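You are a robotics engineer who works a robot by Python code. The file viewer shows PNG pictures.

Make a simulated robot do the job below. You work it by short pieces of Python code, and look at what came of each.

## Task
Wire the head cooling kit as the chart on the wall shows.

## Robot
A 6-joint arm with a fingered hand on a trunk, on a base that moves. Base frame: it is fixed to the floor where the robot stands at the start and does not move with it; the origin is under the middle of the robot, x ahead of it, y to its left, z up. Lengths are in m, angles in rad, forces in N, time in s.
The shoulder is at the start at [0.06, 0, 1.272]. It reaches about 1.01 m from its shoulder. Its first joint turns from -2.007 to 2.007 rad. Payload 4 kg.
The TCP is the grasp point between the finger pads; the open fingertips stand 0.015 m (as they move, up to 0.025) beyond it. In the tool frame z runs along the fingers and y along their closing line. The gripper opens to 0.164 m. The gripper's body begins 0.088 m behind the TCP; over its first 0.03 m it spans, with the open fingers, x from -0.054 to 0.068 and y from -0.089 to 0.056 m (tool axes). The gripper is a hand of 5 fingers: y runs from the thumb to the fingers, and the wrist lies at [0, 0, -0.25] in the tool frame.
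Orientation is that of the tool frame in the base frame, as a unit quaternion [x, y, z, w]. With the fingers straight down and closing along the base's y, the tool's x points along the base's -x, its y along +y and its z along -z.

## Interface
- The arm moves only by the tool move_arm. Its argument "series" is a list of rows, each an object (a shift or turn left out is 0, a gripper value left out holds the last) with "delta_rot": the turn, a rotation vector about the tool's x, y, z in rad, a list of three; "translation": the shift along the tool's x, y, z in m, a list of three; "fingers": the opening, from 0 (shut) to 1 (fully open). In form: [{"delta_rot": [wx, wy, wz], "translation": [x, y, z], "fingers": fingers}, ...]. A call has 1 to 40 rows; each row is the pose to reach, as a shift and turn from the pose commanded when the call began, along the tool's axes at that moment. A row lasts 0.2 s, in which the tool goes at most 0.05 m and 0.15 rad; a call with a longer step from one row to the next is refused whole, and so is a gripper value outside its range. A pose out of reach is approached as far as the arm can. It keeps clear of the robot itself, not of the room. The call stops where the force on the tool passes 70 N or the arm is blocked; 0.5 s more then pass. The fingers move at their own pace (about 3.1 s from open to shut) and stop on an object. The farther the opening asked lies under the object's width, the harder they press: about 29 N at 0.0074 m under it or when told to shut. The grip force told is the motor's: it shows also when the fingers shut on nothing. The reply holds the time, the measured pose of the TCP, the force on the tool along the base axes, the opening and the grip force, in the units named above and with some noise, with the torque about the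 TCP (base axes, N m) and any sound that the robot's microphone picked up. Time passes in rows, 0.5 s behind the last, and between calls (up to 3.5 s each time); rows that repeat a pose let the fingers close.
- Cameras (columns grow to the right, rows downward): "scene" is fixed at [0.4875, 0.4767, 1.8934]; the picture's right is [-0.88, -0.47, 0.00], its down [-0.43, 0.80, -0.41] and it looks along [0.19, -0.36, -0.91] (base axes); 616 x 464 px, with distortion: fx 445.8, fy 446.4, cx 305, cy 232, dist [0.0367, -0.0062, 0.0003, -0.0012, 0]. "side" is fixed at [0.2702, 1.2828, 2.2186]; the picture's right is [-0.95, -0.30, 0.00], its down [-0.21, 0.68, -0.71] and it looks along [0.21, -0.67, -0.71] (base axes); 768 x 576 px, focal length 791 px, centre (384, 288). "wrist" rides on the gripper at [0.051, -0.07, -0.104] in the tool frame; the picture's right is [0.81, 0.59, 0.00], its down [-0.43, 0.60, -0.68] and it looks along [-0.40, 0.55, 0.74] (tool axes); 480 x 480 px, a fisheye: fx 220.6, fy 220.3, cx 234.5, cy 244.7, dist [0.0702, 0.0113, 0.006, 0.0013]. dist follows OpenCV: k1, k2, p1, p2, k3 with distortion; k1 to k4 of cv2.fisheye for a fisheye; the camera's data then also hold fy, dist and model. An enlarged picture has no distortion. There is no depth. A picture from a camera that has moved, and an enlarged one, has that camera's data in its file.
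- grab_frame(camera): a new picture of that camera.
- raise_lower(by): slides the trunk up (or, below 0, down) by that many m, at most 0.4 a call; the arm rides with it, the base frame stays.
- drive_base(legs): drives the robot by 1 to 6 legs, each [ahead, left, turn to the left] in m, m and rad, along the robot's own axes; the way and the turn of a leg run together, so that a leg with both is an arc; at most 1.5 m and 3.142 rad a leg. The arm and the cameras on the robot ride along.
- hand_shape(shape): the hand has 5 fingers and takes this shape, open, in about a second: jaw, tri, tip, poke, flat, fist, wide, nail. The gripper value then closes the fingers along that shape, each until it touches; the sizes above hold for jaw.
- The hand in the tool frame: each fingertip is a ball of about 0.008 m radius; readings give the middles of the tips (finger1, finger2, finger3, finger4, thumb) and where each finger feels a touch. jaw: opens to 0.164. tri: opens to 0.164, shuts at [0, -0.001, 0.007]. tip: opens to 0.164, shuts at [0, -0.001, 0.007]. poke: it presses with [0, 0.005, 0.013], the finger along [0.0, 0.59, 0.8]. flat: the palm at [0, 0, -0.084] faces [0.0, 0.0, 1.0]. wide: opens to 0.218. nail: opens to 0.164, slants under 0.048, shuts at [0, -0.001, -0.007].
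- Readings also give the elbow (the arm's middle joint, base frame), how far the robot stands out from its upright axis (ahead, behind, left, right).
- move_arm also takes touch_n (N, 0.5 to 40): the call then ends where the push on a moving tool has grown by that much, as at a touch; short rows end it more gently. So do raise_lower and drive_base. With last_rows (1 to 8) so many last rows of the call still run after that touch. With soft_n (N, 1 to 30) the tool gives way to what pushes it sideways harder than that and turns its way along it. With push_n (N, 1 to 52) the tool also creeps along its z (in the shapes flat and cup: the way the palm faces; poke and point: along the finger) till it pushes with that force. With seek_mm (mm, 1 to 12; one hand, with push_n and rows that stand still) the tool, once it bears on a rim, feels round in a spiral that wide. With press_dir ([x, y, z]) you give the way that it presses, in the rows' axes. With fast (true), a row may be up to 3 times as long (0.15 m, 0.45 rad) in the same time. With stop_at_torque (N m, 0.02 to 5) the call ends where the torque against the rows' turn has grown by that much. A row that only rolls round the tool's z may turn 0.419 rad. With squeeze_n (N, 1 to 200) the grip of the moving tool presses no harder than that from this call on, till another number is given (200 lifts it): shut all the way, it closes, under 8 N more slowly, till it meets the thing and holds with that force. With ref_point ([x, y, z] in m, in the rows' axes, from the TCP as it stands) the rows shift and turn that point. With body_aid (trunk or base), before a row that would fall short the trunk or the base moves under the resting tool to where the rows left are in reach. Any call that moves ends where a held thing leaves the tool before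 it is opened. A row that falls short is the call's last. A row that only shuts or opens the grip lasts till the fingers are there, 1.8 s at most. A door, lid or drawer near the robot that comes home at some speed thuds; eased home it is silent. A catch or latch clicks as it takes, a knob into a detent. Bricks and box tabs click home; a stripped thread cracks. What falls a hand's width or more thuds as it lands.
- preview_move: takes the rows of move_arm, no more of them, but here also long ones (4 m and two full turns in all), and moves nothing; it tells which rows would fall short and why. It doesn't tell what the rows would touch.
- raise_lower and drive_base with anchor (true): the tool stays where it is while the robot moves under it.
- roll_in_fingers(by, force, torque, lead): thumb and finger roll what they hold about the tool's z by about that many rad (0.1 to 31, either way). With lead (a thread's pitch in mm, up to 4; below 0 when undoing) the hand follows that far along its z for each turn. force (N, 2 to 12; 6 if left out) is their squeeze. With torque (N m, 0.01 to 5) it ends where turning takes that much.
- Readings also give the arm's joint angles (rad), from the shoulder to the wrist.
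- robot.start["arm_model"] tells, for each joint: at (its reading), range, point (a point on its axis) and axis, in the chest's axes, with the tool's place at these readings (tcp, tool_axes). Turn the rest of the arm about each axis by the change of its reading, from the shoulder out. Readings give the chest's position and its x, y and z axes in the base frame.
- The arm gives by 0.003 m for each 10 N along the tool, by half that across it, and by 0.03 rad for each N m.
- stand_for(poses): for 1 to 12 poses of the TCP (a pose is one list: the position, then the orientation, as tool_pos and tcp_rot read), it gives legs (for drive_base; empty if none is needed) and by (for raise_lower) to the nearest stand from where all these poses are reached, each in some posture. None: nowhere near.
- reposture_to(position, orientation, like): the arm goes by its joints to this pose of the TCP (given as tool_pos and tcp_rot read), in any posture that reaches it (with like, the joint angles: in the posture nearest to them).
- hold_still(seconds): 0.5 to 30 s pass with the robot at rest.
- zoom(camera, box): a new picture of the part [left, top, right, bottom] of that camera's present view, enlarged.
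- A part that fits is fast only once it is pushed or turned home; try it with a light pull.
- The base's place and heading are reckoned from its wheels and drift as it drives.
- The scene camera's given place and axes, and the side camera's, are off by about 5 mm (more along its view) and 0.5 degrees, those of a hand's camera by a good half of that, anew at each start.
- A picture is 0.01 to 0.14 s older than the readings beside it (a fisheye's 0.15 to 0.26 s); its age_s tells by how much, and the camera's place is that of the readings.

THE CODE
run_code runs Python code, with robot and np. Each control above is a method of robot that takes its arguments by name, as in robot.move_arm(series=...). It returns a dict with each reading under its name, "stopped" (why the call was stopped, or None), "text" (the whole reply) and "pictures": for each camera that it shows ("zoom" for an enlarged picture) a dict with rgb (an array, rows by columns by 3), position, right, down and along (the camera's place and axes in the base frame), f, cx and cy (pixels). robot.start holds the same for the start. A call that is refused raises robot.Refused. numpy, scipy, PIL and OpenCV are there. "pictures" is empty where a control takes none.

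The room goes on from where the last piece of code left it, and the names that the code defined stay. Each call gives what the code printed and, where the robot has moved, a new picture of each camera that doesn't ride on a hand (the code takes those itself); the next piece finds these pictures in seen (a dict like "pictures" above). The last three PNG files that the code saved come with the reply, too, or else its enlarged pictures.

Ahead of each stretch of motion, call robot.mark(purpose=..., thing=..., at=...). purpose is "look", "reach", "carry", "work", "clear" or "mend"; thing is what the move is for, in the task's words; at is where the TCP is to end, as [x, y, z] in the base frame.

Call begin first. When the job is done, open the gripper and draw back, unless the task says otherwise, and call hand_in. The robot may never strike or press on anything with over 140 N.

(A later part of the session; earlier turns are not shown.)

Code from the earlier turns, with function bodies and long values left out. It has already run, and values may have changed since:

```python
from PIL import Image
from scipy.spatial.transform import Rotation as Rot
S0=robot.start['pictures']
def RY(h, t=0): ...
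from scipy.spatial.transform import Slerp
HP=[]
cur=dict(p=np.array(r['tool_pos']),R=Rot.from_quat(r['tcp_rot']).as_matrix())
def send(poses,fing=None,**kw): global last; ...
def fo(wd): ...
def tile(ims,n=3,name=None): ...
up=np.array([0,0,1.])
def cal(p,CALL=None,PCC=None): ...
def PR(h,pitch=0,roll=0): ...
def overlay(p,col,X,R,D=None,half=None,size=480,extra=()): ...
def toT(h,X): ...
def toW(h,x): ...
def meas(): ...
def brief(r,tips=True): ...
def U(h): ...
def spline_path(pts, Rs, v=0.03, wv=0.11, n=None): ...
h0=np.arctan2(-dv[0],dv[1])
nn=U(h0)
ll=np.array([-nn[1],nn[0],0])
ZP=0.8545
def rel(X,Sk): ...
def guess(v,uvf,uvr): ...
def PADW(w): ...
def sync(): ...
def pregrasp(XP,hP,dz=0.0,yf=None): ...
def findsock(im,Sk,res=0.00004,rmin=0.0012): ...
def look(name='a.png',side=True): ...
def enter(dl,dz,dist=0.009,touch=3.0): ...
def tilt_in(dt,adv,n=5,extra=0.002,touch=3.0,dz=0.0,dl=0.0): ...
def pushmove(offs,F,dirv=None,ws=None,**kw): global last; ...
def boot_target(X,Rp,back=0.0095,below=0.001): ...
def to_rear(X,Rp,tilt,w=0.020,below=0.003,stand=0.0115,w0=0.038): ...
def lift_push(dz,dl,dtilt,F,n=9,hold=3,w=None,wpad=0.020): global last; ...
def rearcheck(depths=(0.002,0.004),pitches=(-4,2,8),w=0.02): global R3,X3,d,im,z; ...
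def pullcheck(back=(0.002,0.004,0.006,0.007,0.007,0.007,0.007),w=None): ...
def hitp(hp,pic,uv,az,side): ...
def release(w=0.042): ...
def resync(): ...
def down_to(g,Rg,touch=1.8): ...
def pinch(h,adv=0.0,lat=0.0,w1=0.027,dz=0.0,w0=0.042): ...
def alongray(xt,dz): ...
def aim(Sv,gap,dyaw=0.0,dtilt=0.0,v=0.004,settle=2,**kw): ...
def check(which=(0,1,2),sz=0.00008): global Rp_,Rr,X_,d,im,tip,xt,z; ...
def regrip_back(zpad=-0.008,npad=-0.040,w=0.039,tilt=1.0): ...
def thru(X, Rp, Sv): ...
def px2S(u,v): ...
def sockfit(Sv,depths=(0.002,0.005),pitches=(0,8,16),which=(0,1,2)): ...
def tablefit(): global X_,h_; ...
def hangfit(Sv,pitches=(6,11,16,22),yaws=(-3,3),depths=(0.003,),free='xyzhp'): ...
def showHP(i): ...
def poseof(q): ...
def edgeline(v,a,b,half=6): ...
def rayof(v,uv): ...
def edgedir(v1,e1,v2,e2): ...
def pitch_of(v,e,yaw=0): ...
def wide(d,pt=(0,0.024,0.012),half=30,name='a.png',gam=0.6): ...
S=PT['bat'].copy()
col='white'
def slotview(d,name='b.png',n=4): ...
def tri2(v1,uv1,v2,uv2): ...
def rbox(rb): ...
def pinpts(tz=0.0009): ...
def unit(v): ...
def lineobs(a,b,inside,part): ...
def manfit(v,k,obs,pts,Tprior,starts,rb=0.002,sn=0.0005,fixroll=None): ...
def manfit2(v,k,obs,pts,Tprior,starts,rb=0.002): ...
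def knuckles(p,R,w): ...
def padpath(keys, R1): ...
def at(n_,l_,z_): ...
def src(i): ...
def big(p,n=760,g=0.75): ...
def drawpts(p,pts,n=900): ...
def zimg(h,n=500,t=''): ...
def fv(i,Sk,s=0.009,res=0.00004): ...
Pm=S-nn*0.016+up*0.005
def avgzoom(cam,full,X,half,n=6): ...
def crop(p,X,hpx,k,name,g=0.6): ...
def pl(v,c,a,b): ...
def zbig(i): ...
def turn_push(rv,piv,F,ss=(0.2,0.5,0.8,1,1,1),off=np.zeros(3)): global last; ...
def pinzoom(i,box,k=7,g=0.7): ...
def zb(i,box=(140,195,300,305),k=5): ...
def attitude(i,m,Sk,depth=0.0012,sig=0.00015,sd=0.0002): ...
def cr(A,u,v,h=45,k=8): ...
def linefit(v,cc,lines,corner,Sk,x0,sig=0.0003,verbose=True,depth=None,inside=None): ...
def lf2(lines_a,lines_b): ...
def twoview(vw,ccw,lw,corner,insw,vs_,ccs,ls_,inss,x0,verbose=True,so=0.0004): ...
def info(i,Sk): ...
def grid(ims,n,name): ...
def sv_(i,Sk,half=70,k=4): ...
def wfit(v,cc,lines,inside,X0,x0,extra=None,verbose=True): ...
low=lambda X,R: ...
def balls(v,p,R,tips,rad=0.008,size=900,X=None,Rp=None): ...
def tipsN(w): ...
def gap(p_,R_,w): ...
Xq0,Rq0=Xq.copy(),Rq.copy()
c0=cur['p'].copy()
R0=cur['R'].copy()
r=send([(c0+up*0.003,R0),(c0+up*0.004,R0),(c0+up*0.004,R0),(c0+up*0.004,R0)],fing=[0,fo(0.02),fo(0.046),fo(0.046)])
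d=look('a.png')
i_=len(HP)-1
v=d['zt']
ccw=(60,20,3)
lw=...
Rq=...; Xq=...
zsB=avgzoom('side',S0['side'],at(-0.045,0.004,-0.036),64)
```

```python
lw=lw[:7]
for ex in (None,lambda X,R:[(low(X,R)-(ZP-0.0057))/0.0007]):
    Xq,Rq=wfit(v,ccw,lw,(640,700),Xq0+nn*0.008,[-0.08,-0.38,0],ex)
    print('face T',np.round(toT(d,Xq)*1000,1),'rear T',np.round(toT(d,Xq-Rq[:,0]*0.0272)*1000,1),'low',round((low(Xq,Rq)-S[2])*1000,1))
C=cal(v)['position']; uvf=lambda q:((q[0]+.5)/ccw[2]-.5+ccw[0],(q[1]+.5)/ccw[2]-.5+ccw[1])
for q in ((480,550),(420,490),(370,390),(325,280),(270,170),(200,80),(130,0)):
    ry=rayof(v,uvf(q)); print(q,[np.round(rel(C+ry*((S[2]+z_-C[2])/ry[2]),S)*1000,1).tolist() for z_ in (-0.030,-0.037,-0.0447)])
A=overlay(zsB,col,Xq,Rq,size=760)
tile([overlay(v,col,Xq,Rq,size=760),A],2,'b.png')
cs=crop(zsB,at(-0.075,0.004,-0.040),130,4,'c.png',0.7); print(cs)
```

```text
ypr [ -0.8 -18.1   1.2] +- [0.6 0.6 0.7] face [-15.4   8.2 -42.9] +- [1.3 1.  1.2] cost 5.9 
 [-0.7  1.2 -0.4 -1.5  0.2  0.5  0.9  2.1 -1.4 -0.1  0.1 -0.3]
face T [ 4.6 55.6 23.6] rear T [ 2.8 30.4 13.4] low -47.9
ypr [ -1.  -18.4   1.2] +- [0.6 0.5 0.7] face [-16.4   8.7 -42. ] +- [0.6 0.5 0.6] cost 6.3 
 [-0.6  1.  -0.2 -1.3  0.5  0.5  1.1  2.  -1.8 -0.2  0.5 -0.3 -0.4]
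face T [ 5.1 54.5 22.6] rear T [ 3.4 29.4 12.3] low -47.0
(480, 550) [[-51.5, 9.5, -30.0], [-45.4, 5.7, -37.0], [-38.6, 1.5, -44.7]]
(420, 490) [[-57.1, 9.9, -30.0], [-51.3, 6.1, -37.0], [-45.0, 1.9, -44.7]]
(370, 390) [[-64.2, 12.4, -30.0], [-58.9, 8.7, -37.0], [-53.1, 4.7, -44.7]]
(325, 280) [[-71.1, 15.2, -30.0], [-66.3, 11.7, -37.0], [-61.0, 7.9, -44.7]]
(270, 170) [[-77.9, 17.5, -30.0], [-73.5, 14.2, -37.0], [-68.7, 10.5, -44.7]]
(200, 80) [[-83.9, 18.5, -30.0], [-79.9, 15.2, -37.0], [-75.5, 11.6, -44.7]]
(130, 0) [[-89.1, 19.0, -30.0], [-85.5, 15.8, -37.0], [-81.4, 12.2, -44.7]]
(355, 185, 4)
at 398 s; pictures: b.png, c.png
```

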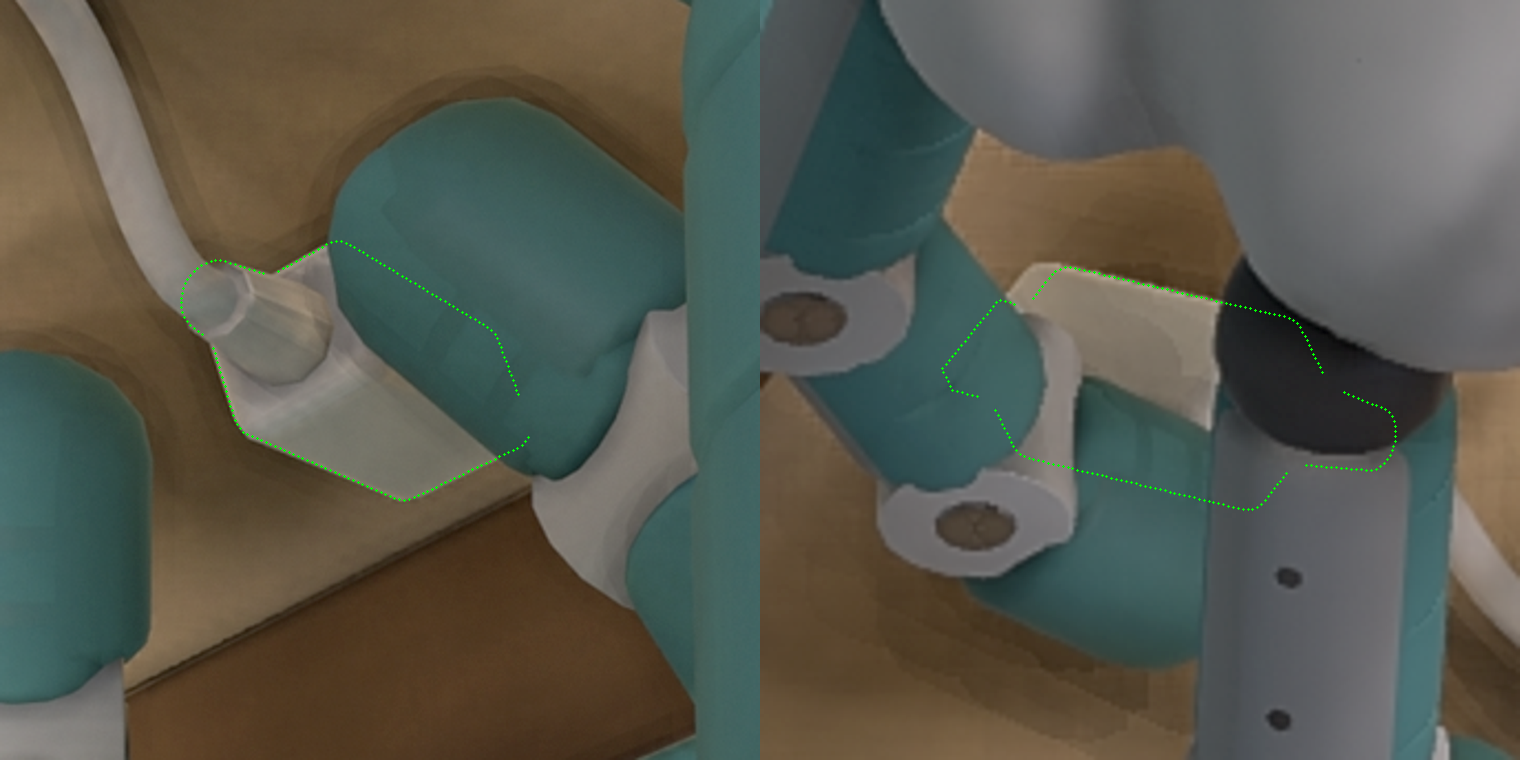

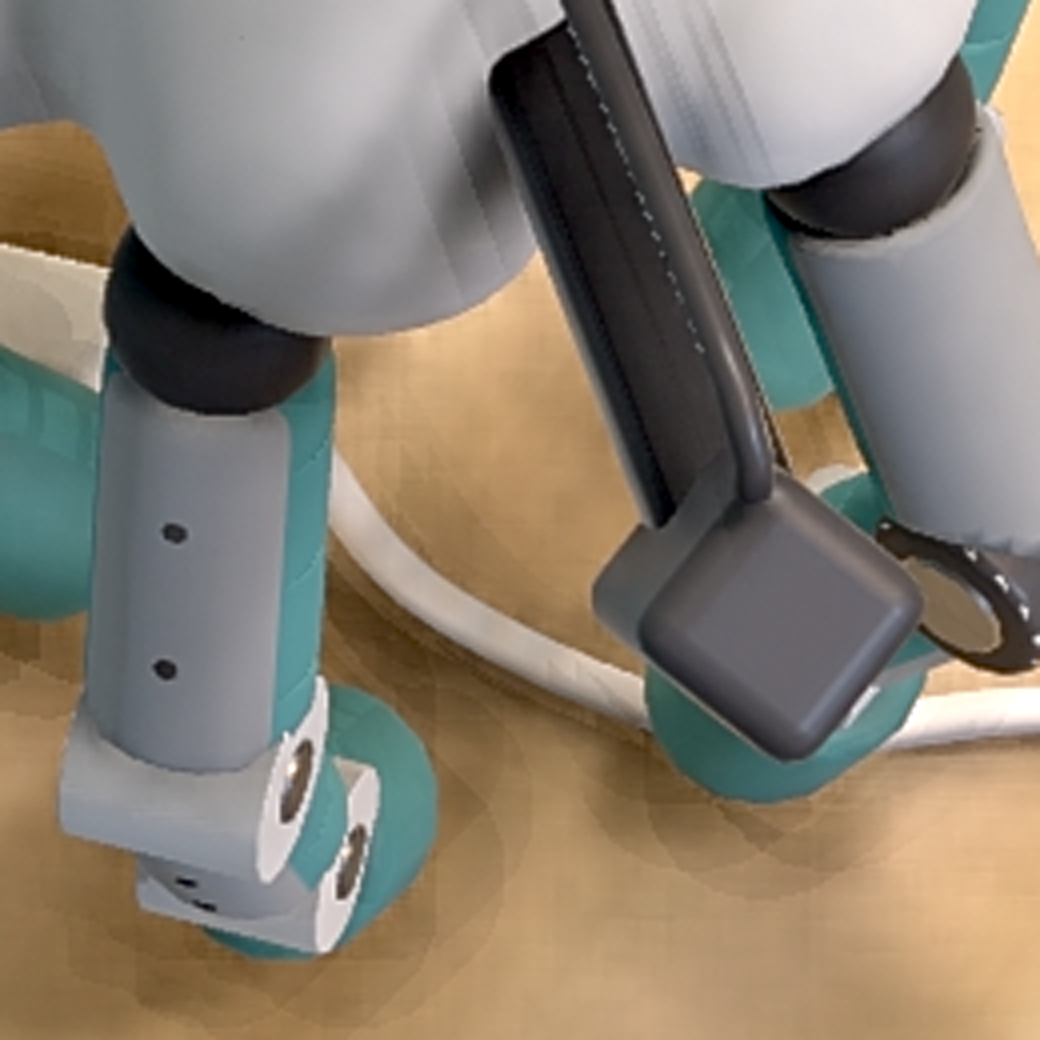

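```python
cur['p']=d['rd']['p'].copy(); cur['R']=meas()[1]
hq=np.arctan2(Rq[1,0],Rq[0,0]); Rg=RY(hq,np.radians(-0.8))
Pc=Xq-Rq[:,0]*0.0248+Rq[:,2]*0.0017
g=Pc-Rg@np.array([0,0.0203,0.007]); print(rel(g,S),'pad target',rel(Pc,S))
e=g-cur['p']; sl=Slerp([0,1],Rot.from_matrix(np.array([cur['R'],Rg])))
keys=[(0.1,0.5,0.0,0.35,0.046),(0.35,1,0.2,0.75,0.044),(0.65,1,0.55,1,0.042),(0.9,1,0.85,1,0.040),(1,1,1,1,0.040),(1,1,1,1,0.040)]
ps=[(cur['p']+nn*(e@nn)*a+ll*(e@ll)*b+up*e[2]*c,sl(s_).as_matrix()) for a,b,c,s_,w in keys]; ws=[k[4] for k in keys]
print([float(knuckles(p_,R_,w)) for (p_,R_),w in zip(ps,ws)]); print([[float(x) for x in gap(p_,R_,w)] for (p_,R_),w in zip(ps,ws)])
print('tips z',[float(np.round(rel(g+Rg@np.array(t),S)[2]*1000,1)) for t in tipsN(0.040)])
robot.mark(purpose='mend',thing='white plug (pads to its sides)',at=[float(v) for v in g])
Xq3=Xq.copy()
r=send(ps,fing=[fo(w) for w in ws]); brief(r)
d=look('a.png'); i_=len(HP)-1; Image.fromarray(zb(i_,(110,90,360,360),4)).save('c.png')
print('expected rear T',np.round(Rg.T@(Xq-Rq[:,0]*0.0272-g)*1000,1),rel(d['rd']['p'],g),rel(meas()[0],g))
```

```text
[-0.0596  0.0094 -0.0252] pad target [-0.0394  0.0091 -0.0325]
[11.4, 8.4, 4.9, 2.2, 0.9, 0.9]
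[[2.4, 6.5], [2.5, 3.7], [2.2, 2.4], [1.7, 1.7], [1.7, 1.7], [1.7, 1.7]]
tips z [-32.1, -32.6, -32.6, -32.1, -31.8]
t 398.9 stop None p [0.7577, 0.4197, 0.87] h -11.28 tilt -0.82 roll 0.08 F [0.4, -0.3, -0.2] T [-0.01, -0.01, 0.0] w 0.0392 ff 0.0
  tips [[0.027, -0.0096, 0.0069], [0.0162, 0.0226, 0.0062], [-0.0156, 0.0225, 0.0074], [-0.0269, -0.0084, 0.0067], [0.0005, -0.0282, 0.0071]]
expected rear T [ 0.  17.5  7.9] [-0.0017  0.0006  0.0005] [ 0.0005  0.0021 -0.0002]
at 399 s; pictures: scene, side, a.png, c.png
```

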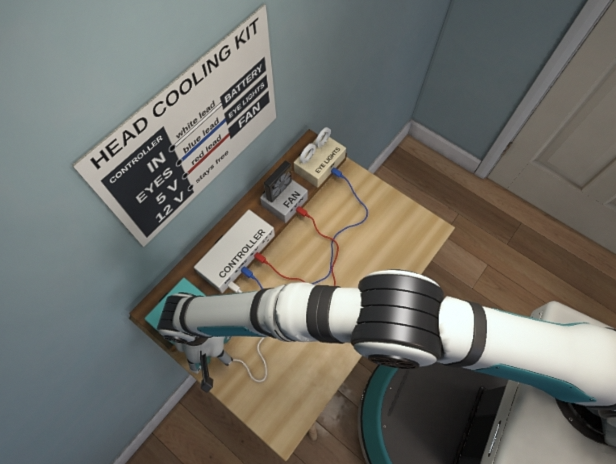

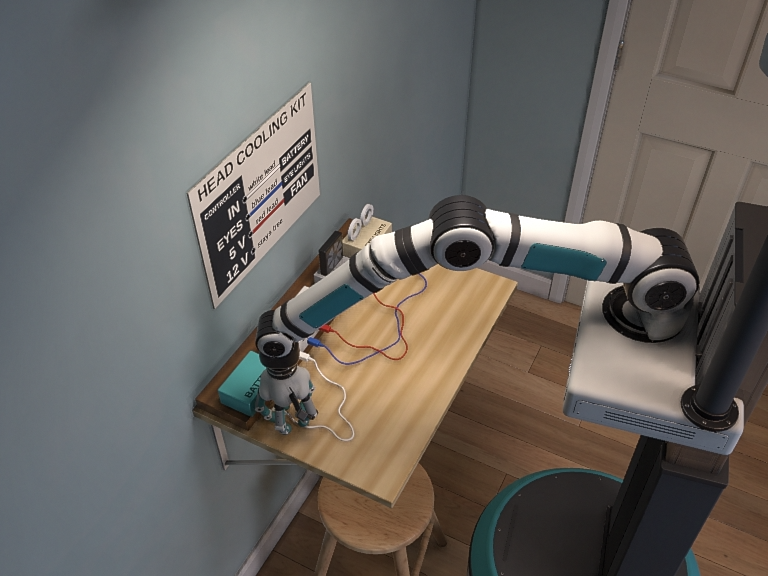

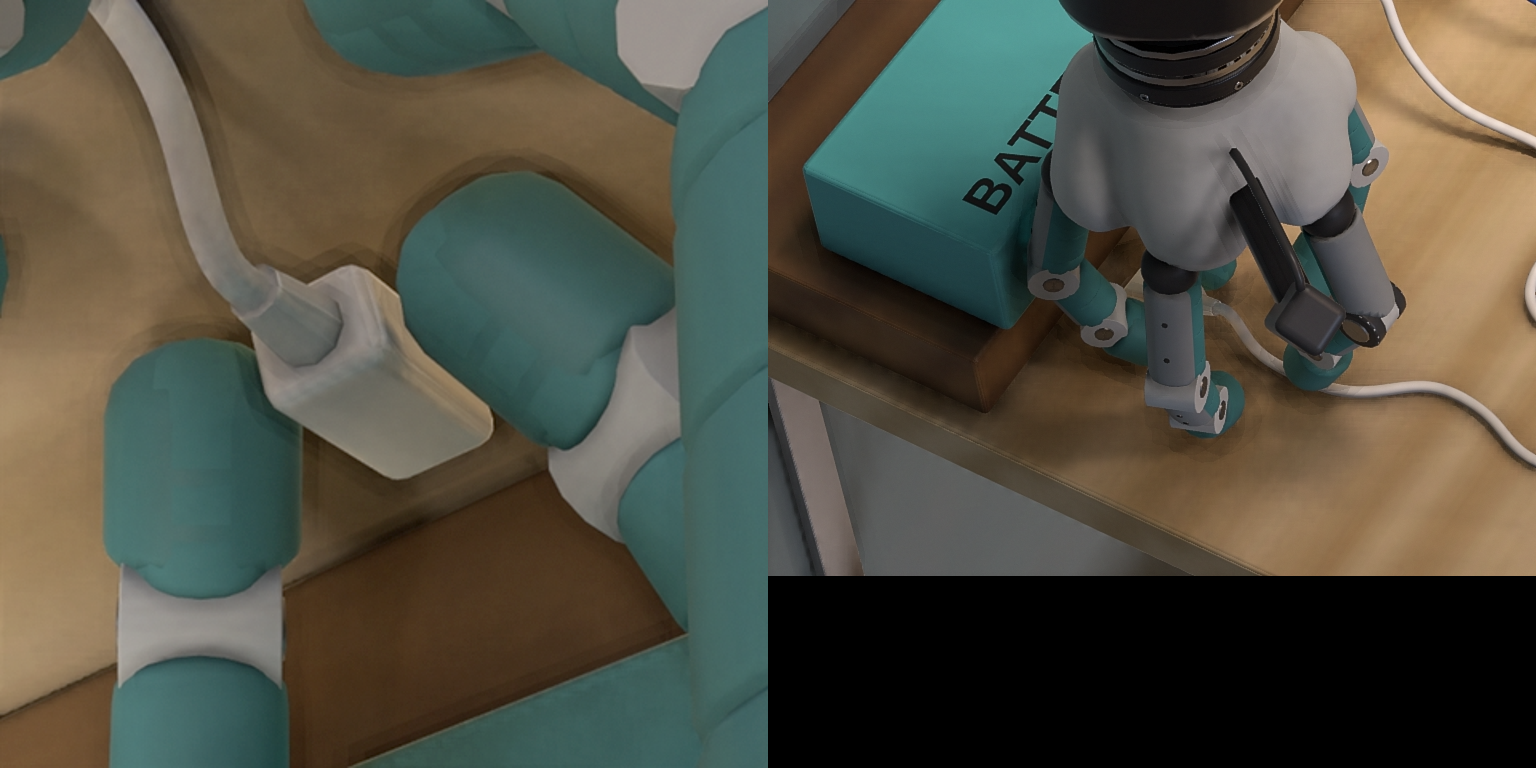

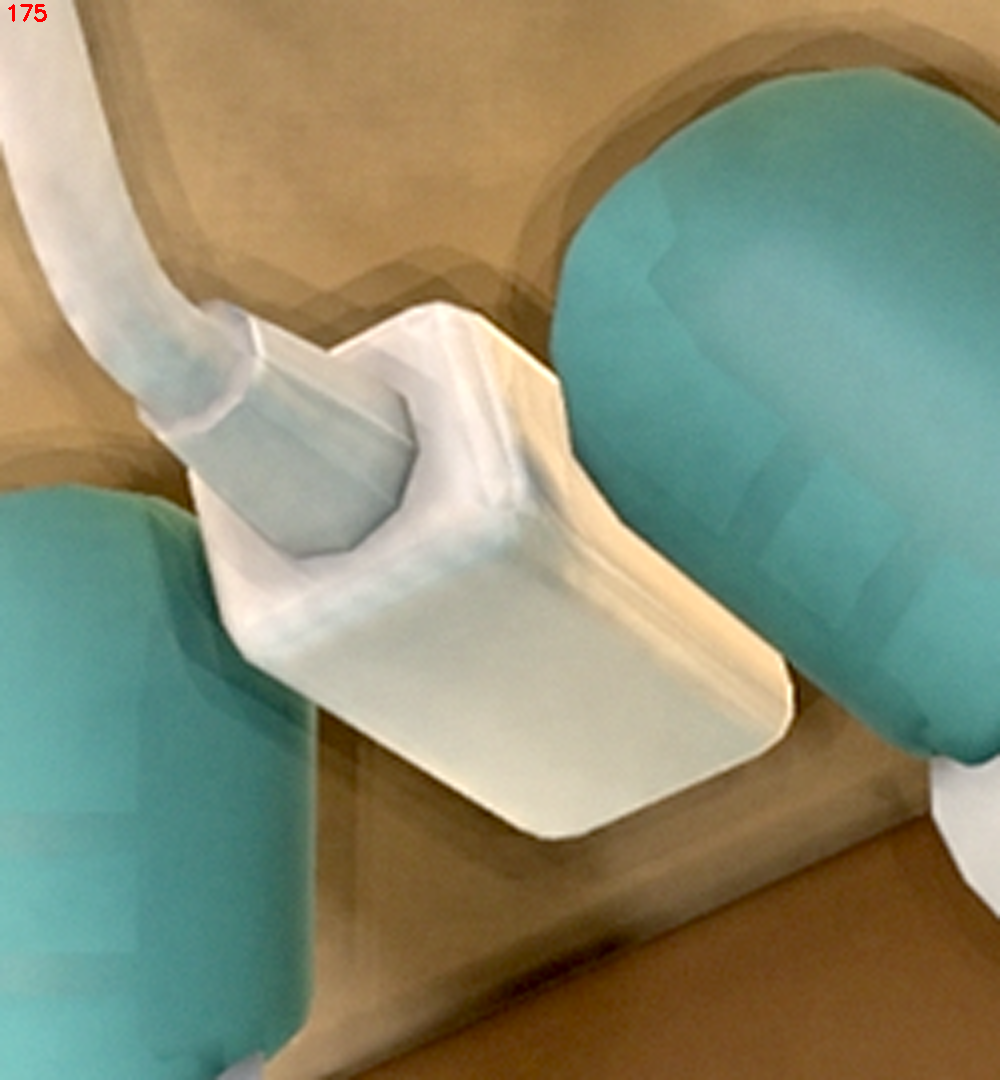

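```python
v=d['zt']; ccw=(110,90,4)
lw=[((262,668),(520,827),0,0,0.008),((595,829),(755,755),0,1,0.012),((784,662),(793,695),0,None,0),((480,320),(555,378),0,0,0.025),((335,350),(410,309),0,1,0.03),((192,485),(225,615),0,2,0.02),
    ((255,640),(495,540),4,1,0.025),((545,535),(765,720),3,0,0.02),((445,320),(500,490),5,2,0.025)]
for ex in (None,lambda X,R:[(low(X,R)-(ZP-0.0057))/0.0008]):
    Xq,Rq=wfit(v,ccw,lw,(500,650),Xq3,[0,-0.33,0],ex)
    Pt_=toW(d,[0,0.0203,0.007]); e=Rq.T@(Pt_-Xq)
    print('face T',np.round(toT(d,Xq)*1000,1),'rear T',np.round(toT(d,Xq-Rq[:,0]*0.0272)*1000,1),'low',round((low(Xq,Rq)-S[2])*1000,1),'pad on plug',np.round(e*1000,1))
```

```text
ypr [ -1.7 -19.4  -0.4] +- [0.4 0.5 0.6] face [-18.1   8.7 -41.1] +- [0.6 0.5 0.7] cost 8.6 
 [ 0.8 -0.  -0.1  0.4 -0.6 -0.6 -0.6 -0.5 -0.5  0.6  0.7  0.7  2.5  0.8  1.7  1.6 -1.2]
face T [-0.6 43.6 15.6] rear T [-0.3 17.8  7. ] low -46.0 pad on plug [-24.8   0.4   0.8]
ypr [ -1.6 -19.3  -0.3] +- [0.4 0.5 0.6] face [-17.7   8.5 -41.4] +- [0.5 0.3 0.6] cost 8.8 
 [ 0.5 -0.  -0.3  0.4 -0.7 -0.7 -0.6 -0.7 -0.5  0.4  0.8  0.8  2.5  0.7  1.7  1.5 -1.2  0.5]
face T [-0.8 43.9 16. ] rear T [-0.5 18.1  7.4] low -46.3 pad on plug [-25.2   0.5   1.1]
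at 399 s; pictures: none, as the robot has not moved
```

```python
c0=cur['p'].copy(); R0=cur['R'].copy(); f_=U(np.arctan2(R0[1,1],R0[0,1])); lf=np.cross(up,f_)
prof=[(0.0009,0.0367),(0.0017,0.0334),(0.0023,0.0302),(0.0023,0.027),(0.0023,0.027),(0.0023,0.027)]
ps=[(c0+f_*a-lf*0.0005-up*0.0003,R0) for a,w in prof]
robot.mark(purpose='mend',thing='white plug (pinch)',at=[float(v) for v in meas()[0]+f_*0.0023])
r=send(ps,fing=[fo(w) for a,w in prof],squeeze_n=22); brief(r)
d=look('a.png'); i_=len(HP)-1; Image.fromarray(zb(i_,(110,90,360,360),4)).save('c.png')
```

```text
t 401.4 stop stopped in row 6: the held thing left the tool; the commanded pose is now the measured one p [0.7601, 0.4187, 0.8695] h -11.28 tilt -0.82 roll 0.08 F [-0.5, 0.8, 1.0] T [-0.02, 0.0, 0.01] w 0.0279 ff 0.1
  tips [[0.0195, -0.0066, 0.0057], [0.0139, 0.0182, 0.0075], [-0.0145, 0.0186, 0.0064], [-0.0191, -0.006, 0.0072], [0.0, -0.0219, 0.0062]]
   mean force: [0.09, 0.08, 0.79]
   touch: [-, [0.0065, 0.019, 0.0066], [-0.0072, 0.0201, 0.007], -, -]
   stopped in row 6: the held thing left the tool; the commanded pose is now the measured one
at 401 s; pictures: scene, side, a.png, c.png
```

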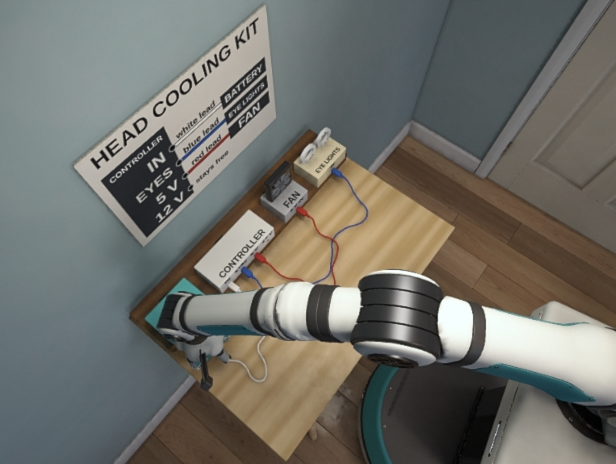

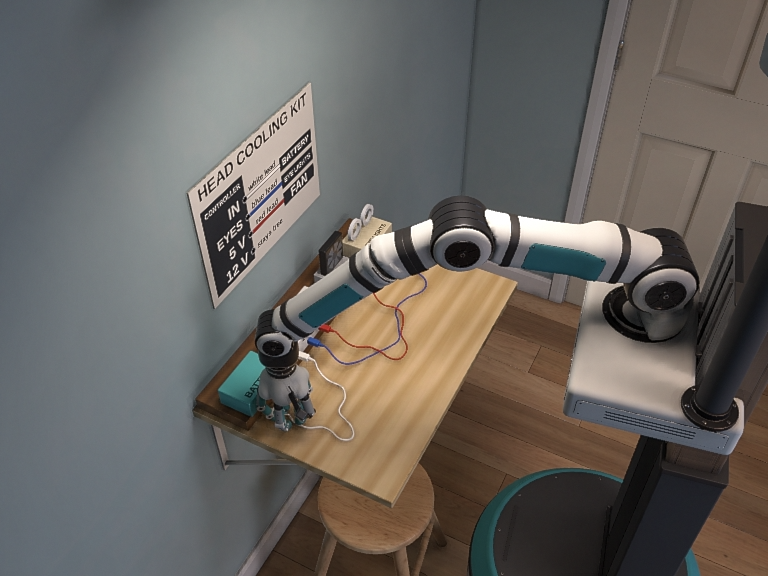

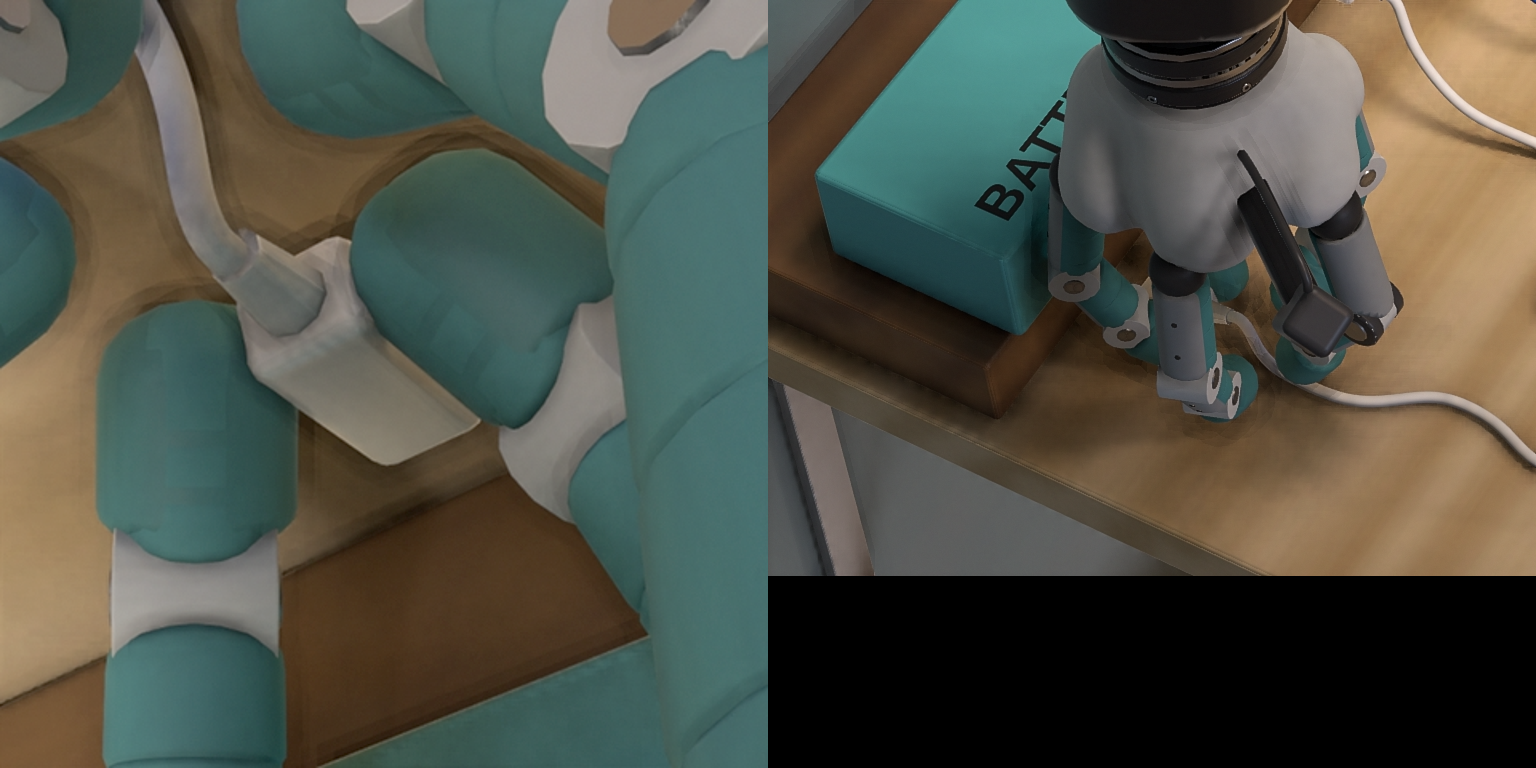

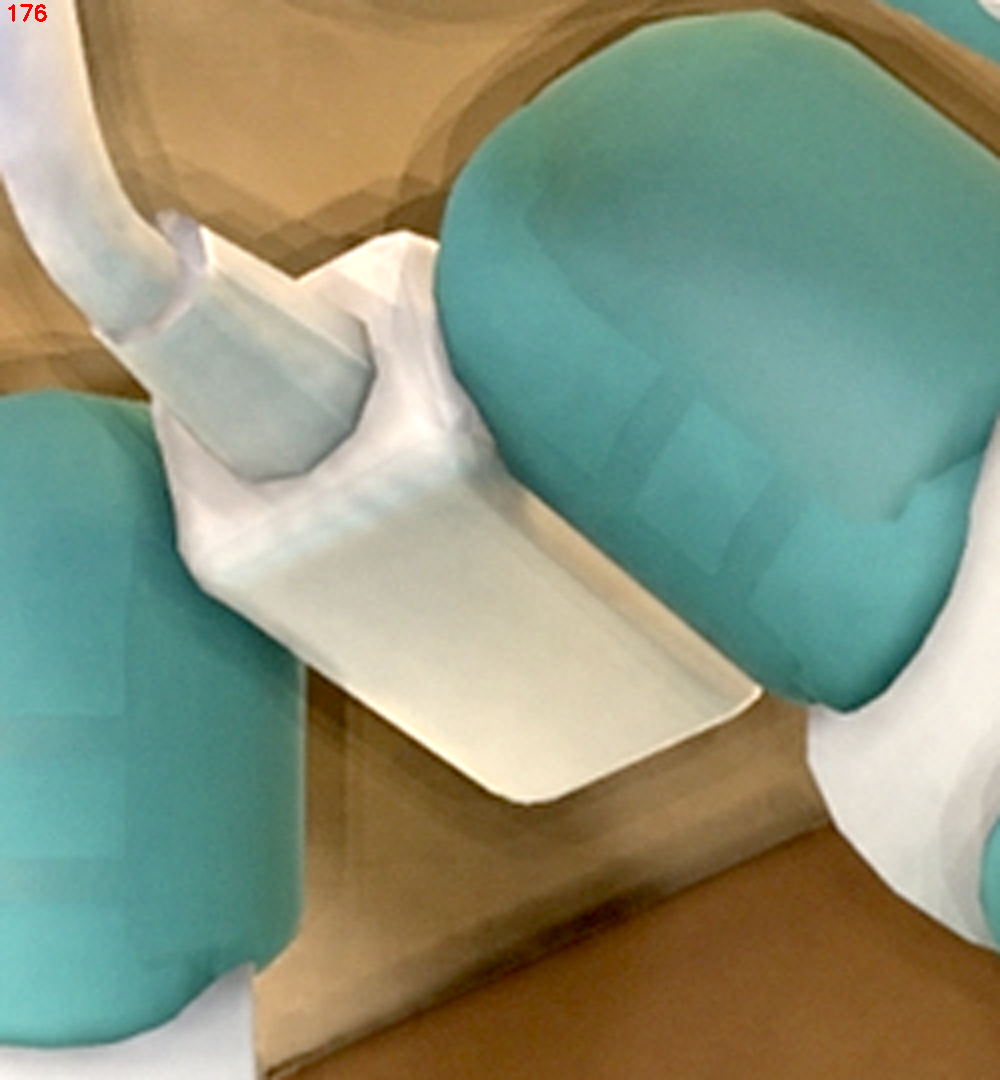

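```python
v=d['zt']; ccw=(110,90,4)
lw=[((215,598),(490,790),0,0,0.008),((560,795),(720,723),0,1,0.012),((303,278),(380,238),0,1,0.03),((155,420),(180,550),0,2,0.02),
    ((210,570),(450,455),4,1,0.025),((500,490),(740,690),3,0,0.025),((210,231),(350,310),1,None,0,(260,370)),((125,370),(225,470),1,None,0,(260,370))]
for ex in (None,lambda X,R:[(low(X,R)-(ZP-0.0057))/0.0008]):
    Xq,Rq=wfit(v,ccw,lw,(480,620),Xq3,[0,-0.33,0],ex)
    Pt_=toW(d,[0,0.0184,0.007]); e=Rq.T@(Pt_-Xq)
    print('face T',np.round(toT(d,Xq)*1000,1),'rear T',np.round(toT(d,Xq-Rq[:,0]*0.0272)*1000,1),'low',round((low(Xq,Rq)-S[2])*1000,1),'pad on plug',np.round(e*1000,1))
Image.fromarray(overlay(v,col,Xq,Rq,size=760)).save('b.png')
```

```text
ypr [ -1.8 -16.3   1.2] +- [0.5 0.7 0.6] face [-15.9   8.1 -42.3] +- [0.8 0.7 1. ] cost 7.2 
 [ 1.1  0.5 -0.4  1.4 -1.  -0.3  0.7  1.   0.5 -0.1  2.6  0.1 -1.1 -0.2]
face T [-0.4 40.8 15.4] rear T [-0.1 14.6  8.2] low -47.4 pad on plug [-23.8   0.2   2.2]
ypr [ -1.9 -16.4   1.2] +- [0.5 0.6 0.6] face [-16.3   8.4 -41.8] +- [0.5 0.4 0.6] cost 7.3 
 [ 1.2  0.4 -0.2  1.4 -0.8 -0.3  0.8  0.9  0.4 -0.1  2.8  0.1 -1.  -0.1 -0.3]
face T [-0.2 40.4 14.9] rear T [ 0.2 14.2  7.7] low -46.9 pad on plug [-23.3  -0.1   1.8]
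at 401 s; pictures: b.png
```

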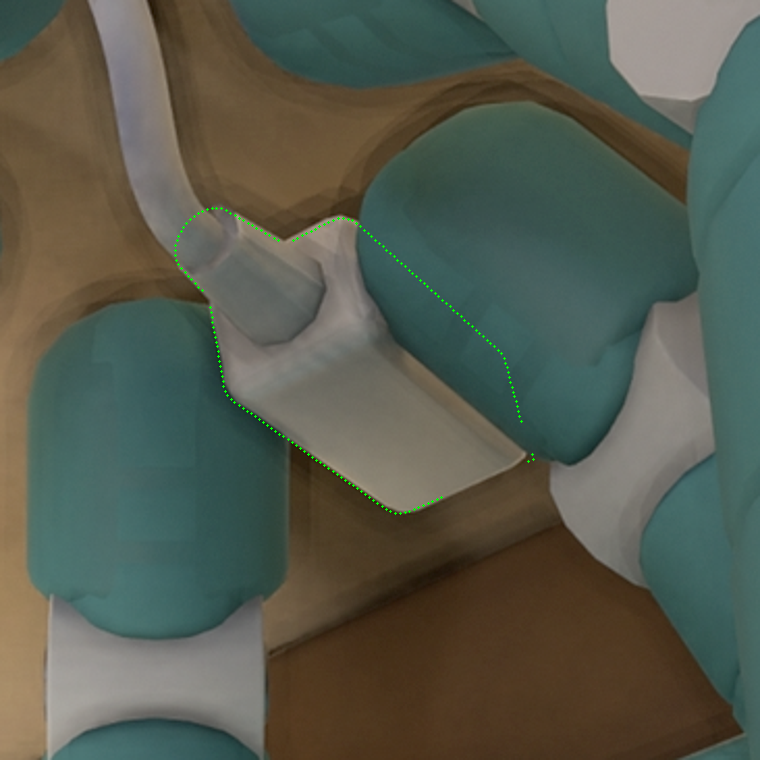

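```python
Rin=d['rd']['R'].T@Rq; xin=toT(d,Xq)-np.array([0,0.0008,0]); tipT=xin+Rin[:,0]*0.0066
Strue=at(-0.0032,0.0004,0.0013)
Rt=PR(h0,0,0)@Rin.T; tgt=Strue-nn*0.005-Rt@tipT
print(rel(tgt,S),np.degrees([np.arctan2(Rt[1,1],Rt[0,1])-h0,np.arcsin(Rt[2,1]),np.arcsin(Rt[2,0])]),knuckles(tgt,Rt,0.027))
Rt=RY(np.arctan2(Rt[1,1],Rt[0,1]),np.arcsin(Rt[2,1])); tgt=Strue-nn*0.005-Rt@tipT
resync(); p0=cur['p'].copy(); R0=cur['R'].copy(); e=tgt-p0; sl=Slerp([0,1],Rot.from_matrix(np.array([R0,Rt])))
ps=spline_path([p0+up*0.006-nn*0.001,p0+e*[0,0,0.65]+ll*(e@ll)*0.65-nn*0.002,tgt],[sl(0.12).as_matrix(),sl(0.7).as_matrix(),Rt],v=0.005,wv=0.05); ps+=[ps[-1]]*2
print(len(ps),[float(knuckles(p_,R_,0.027)) for p_,R_ in ps],[round(rel(p_+R_@tipT,Strue)[0]*1000,1) for p_,R_ in ps])
robot.mark(purpose='carry',thing='white plug to BATTERY OUT slot',at=[float(v) for v in tgt])
r=send(ps); brief(r)
d=look('a.png'); i_=len(HP)-1; Image.fromarray(zb(i_,(110,90,360,360),4)).save('c.png')
```

```text
[-0.057   0.0001  0.0052] [ 1.2011 15.429  -1.3962] 13.7
9 [2.6, 4.7, 8.0, 10.8, 12.4, 13.1, 13.5, 13.5, 13.5] [np.float64(-7.8), np.float64(-8.0), np.float64(-7.8), np.float64(-7.3), np.float64(-6.5), np.float64(-5.6), np.float64(-5.0), np.float64(-5.0), np.float64(-5.0)]
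t 403.5 stop None p [0.7583, 0.4086, 0.9041] h -9.27 tilt 15.39 roll 0.18 F [0.6, -0.1, -0.7] T [-0.02, -0.01, 0.02] w 0.0279 ff 0.1
  tips [[0.0195, -0.0066, 0.0057], [0.0135, 0.0169, 0.0068], [-0.0129, 0.0167, 0.007], [-0.0191, -0.006, 0.0072], [0.0002, -0.0206, 0.0062]]
   mean force: [0.24, 0.19, 0.11]
   touch: [-, [0.0066, 0.0166, 0.0071], [-0.007, 0.0172, 0.0076], -, -]
at 403 s; pictures: scene, side, a.png, c.png
```

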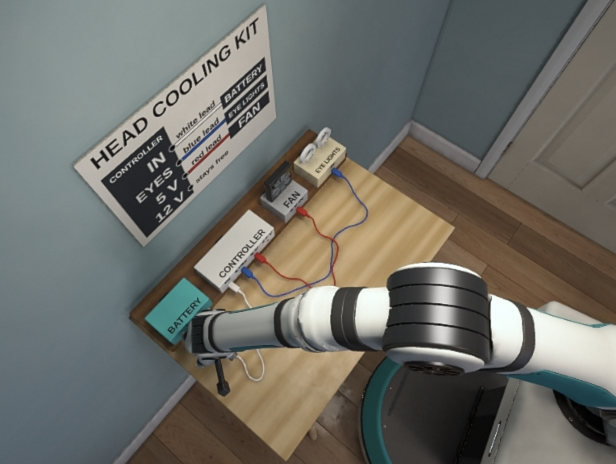

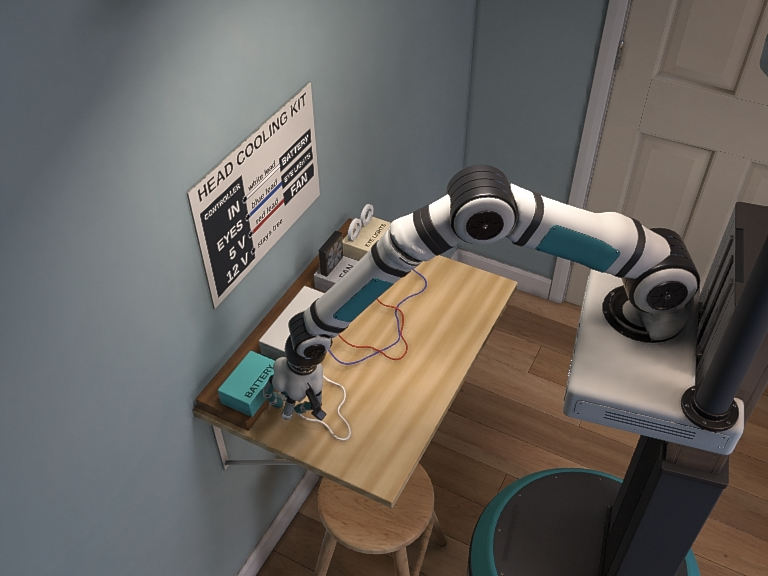

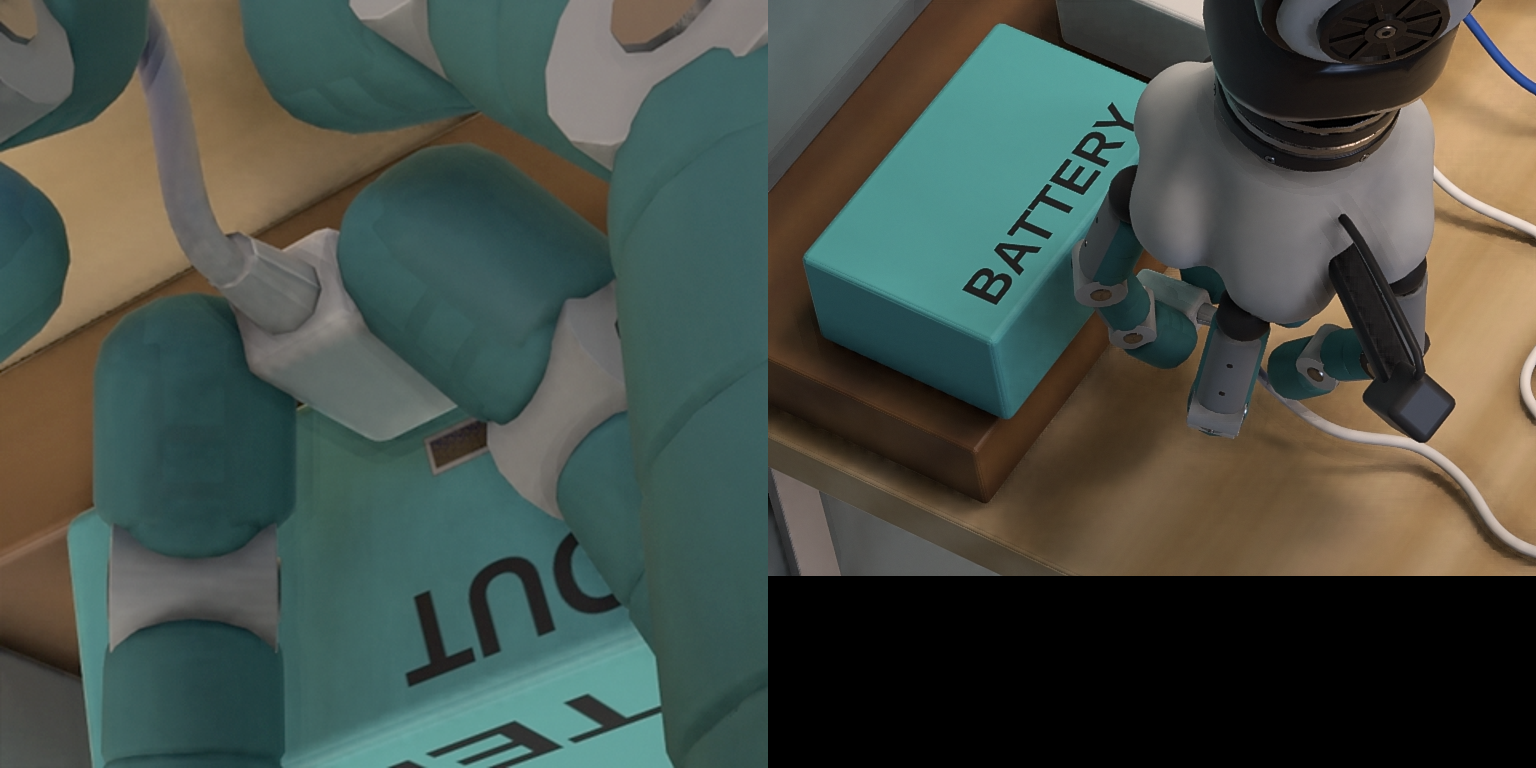

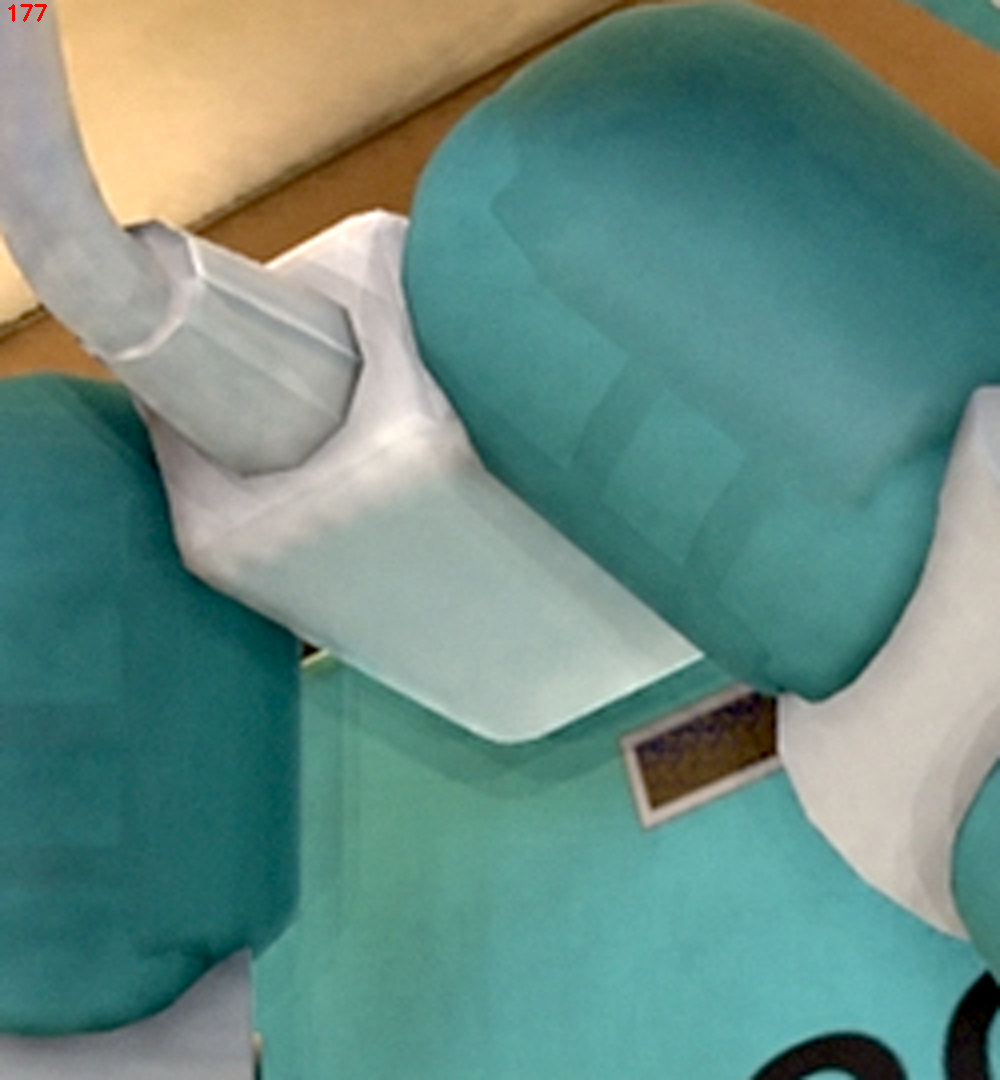

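```python
def look2(n=4,name='c.png',box=(110,90,360,360),k=4):
    # several wrist pictures from the resting hand: mean picture and mean pose
    ds=[look('a.png') for _ in range(n)]; dd=ds[-1]
    pm=np.mean([x['rd']['p'] for x in ds],0); sh=pm-dd['rd']['p']
    dd['rd']['p']=pm
    for key in ('w','zt'): dd[key]=dict(dd[key]); dd[key]['position']=np.array(dd[key]['position'])+sh
    print('pose spread mm',np.round(np.std([x['rd']['p'] for x in ds],0)*1000,2))
    Image.fromarray(zb(len(HP)-1,box,k)).save(name); return dd
d=look2(); print(rel(d['rd']['p'],S),rel(meas()[0],S))
zsA=avgzoom('side',S0['side'],Pm,64); cs=crop(zsA,Pm-nn*0.010,80,7,'b.png',0.8); print(cs,rel(Pm,S))
Image.fromarray(fv(len(HP)-1,S)).save('a.png')
```

```text
pose spread mm [0. 0. 0.]
[-0.0583  0.0006  0.0076] [-0.0566  0.0007  0.0086]
(357, 210, 7) [-0.016  0.     0.005]
at 403 s; pictures: c.png, b.png, a.png
```

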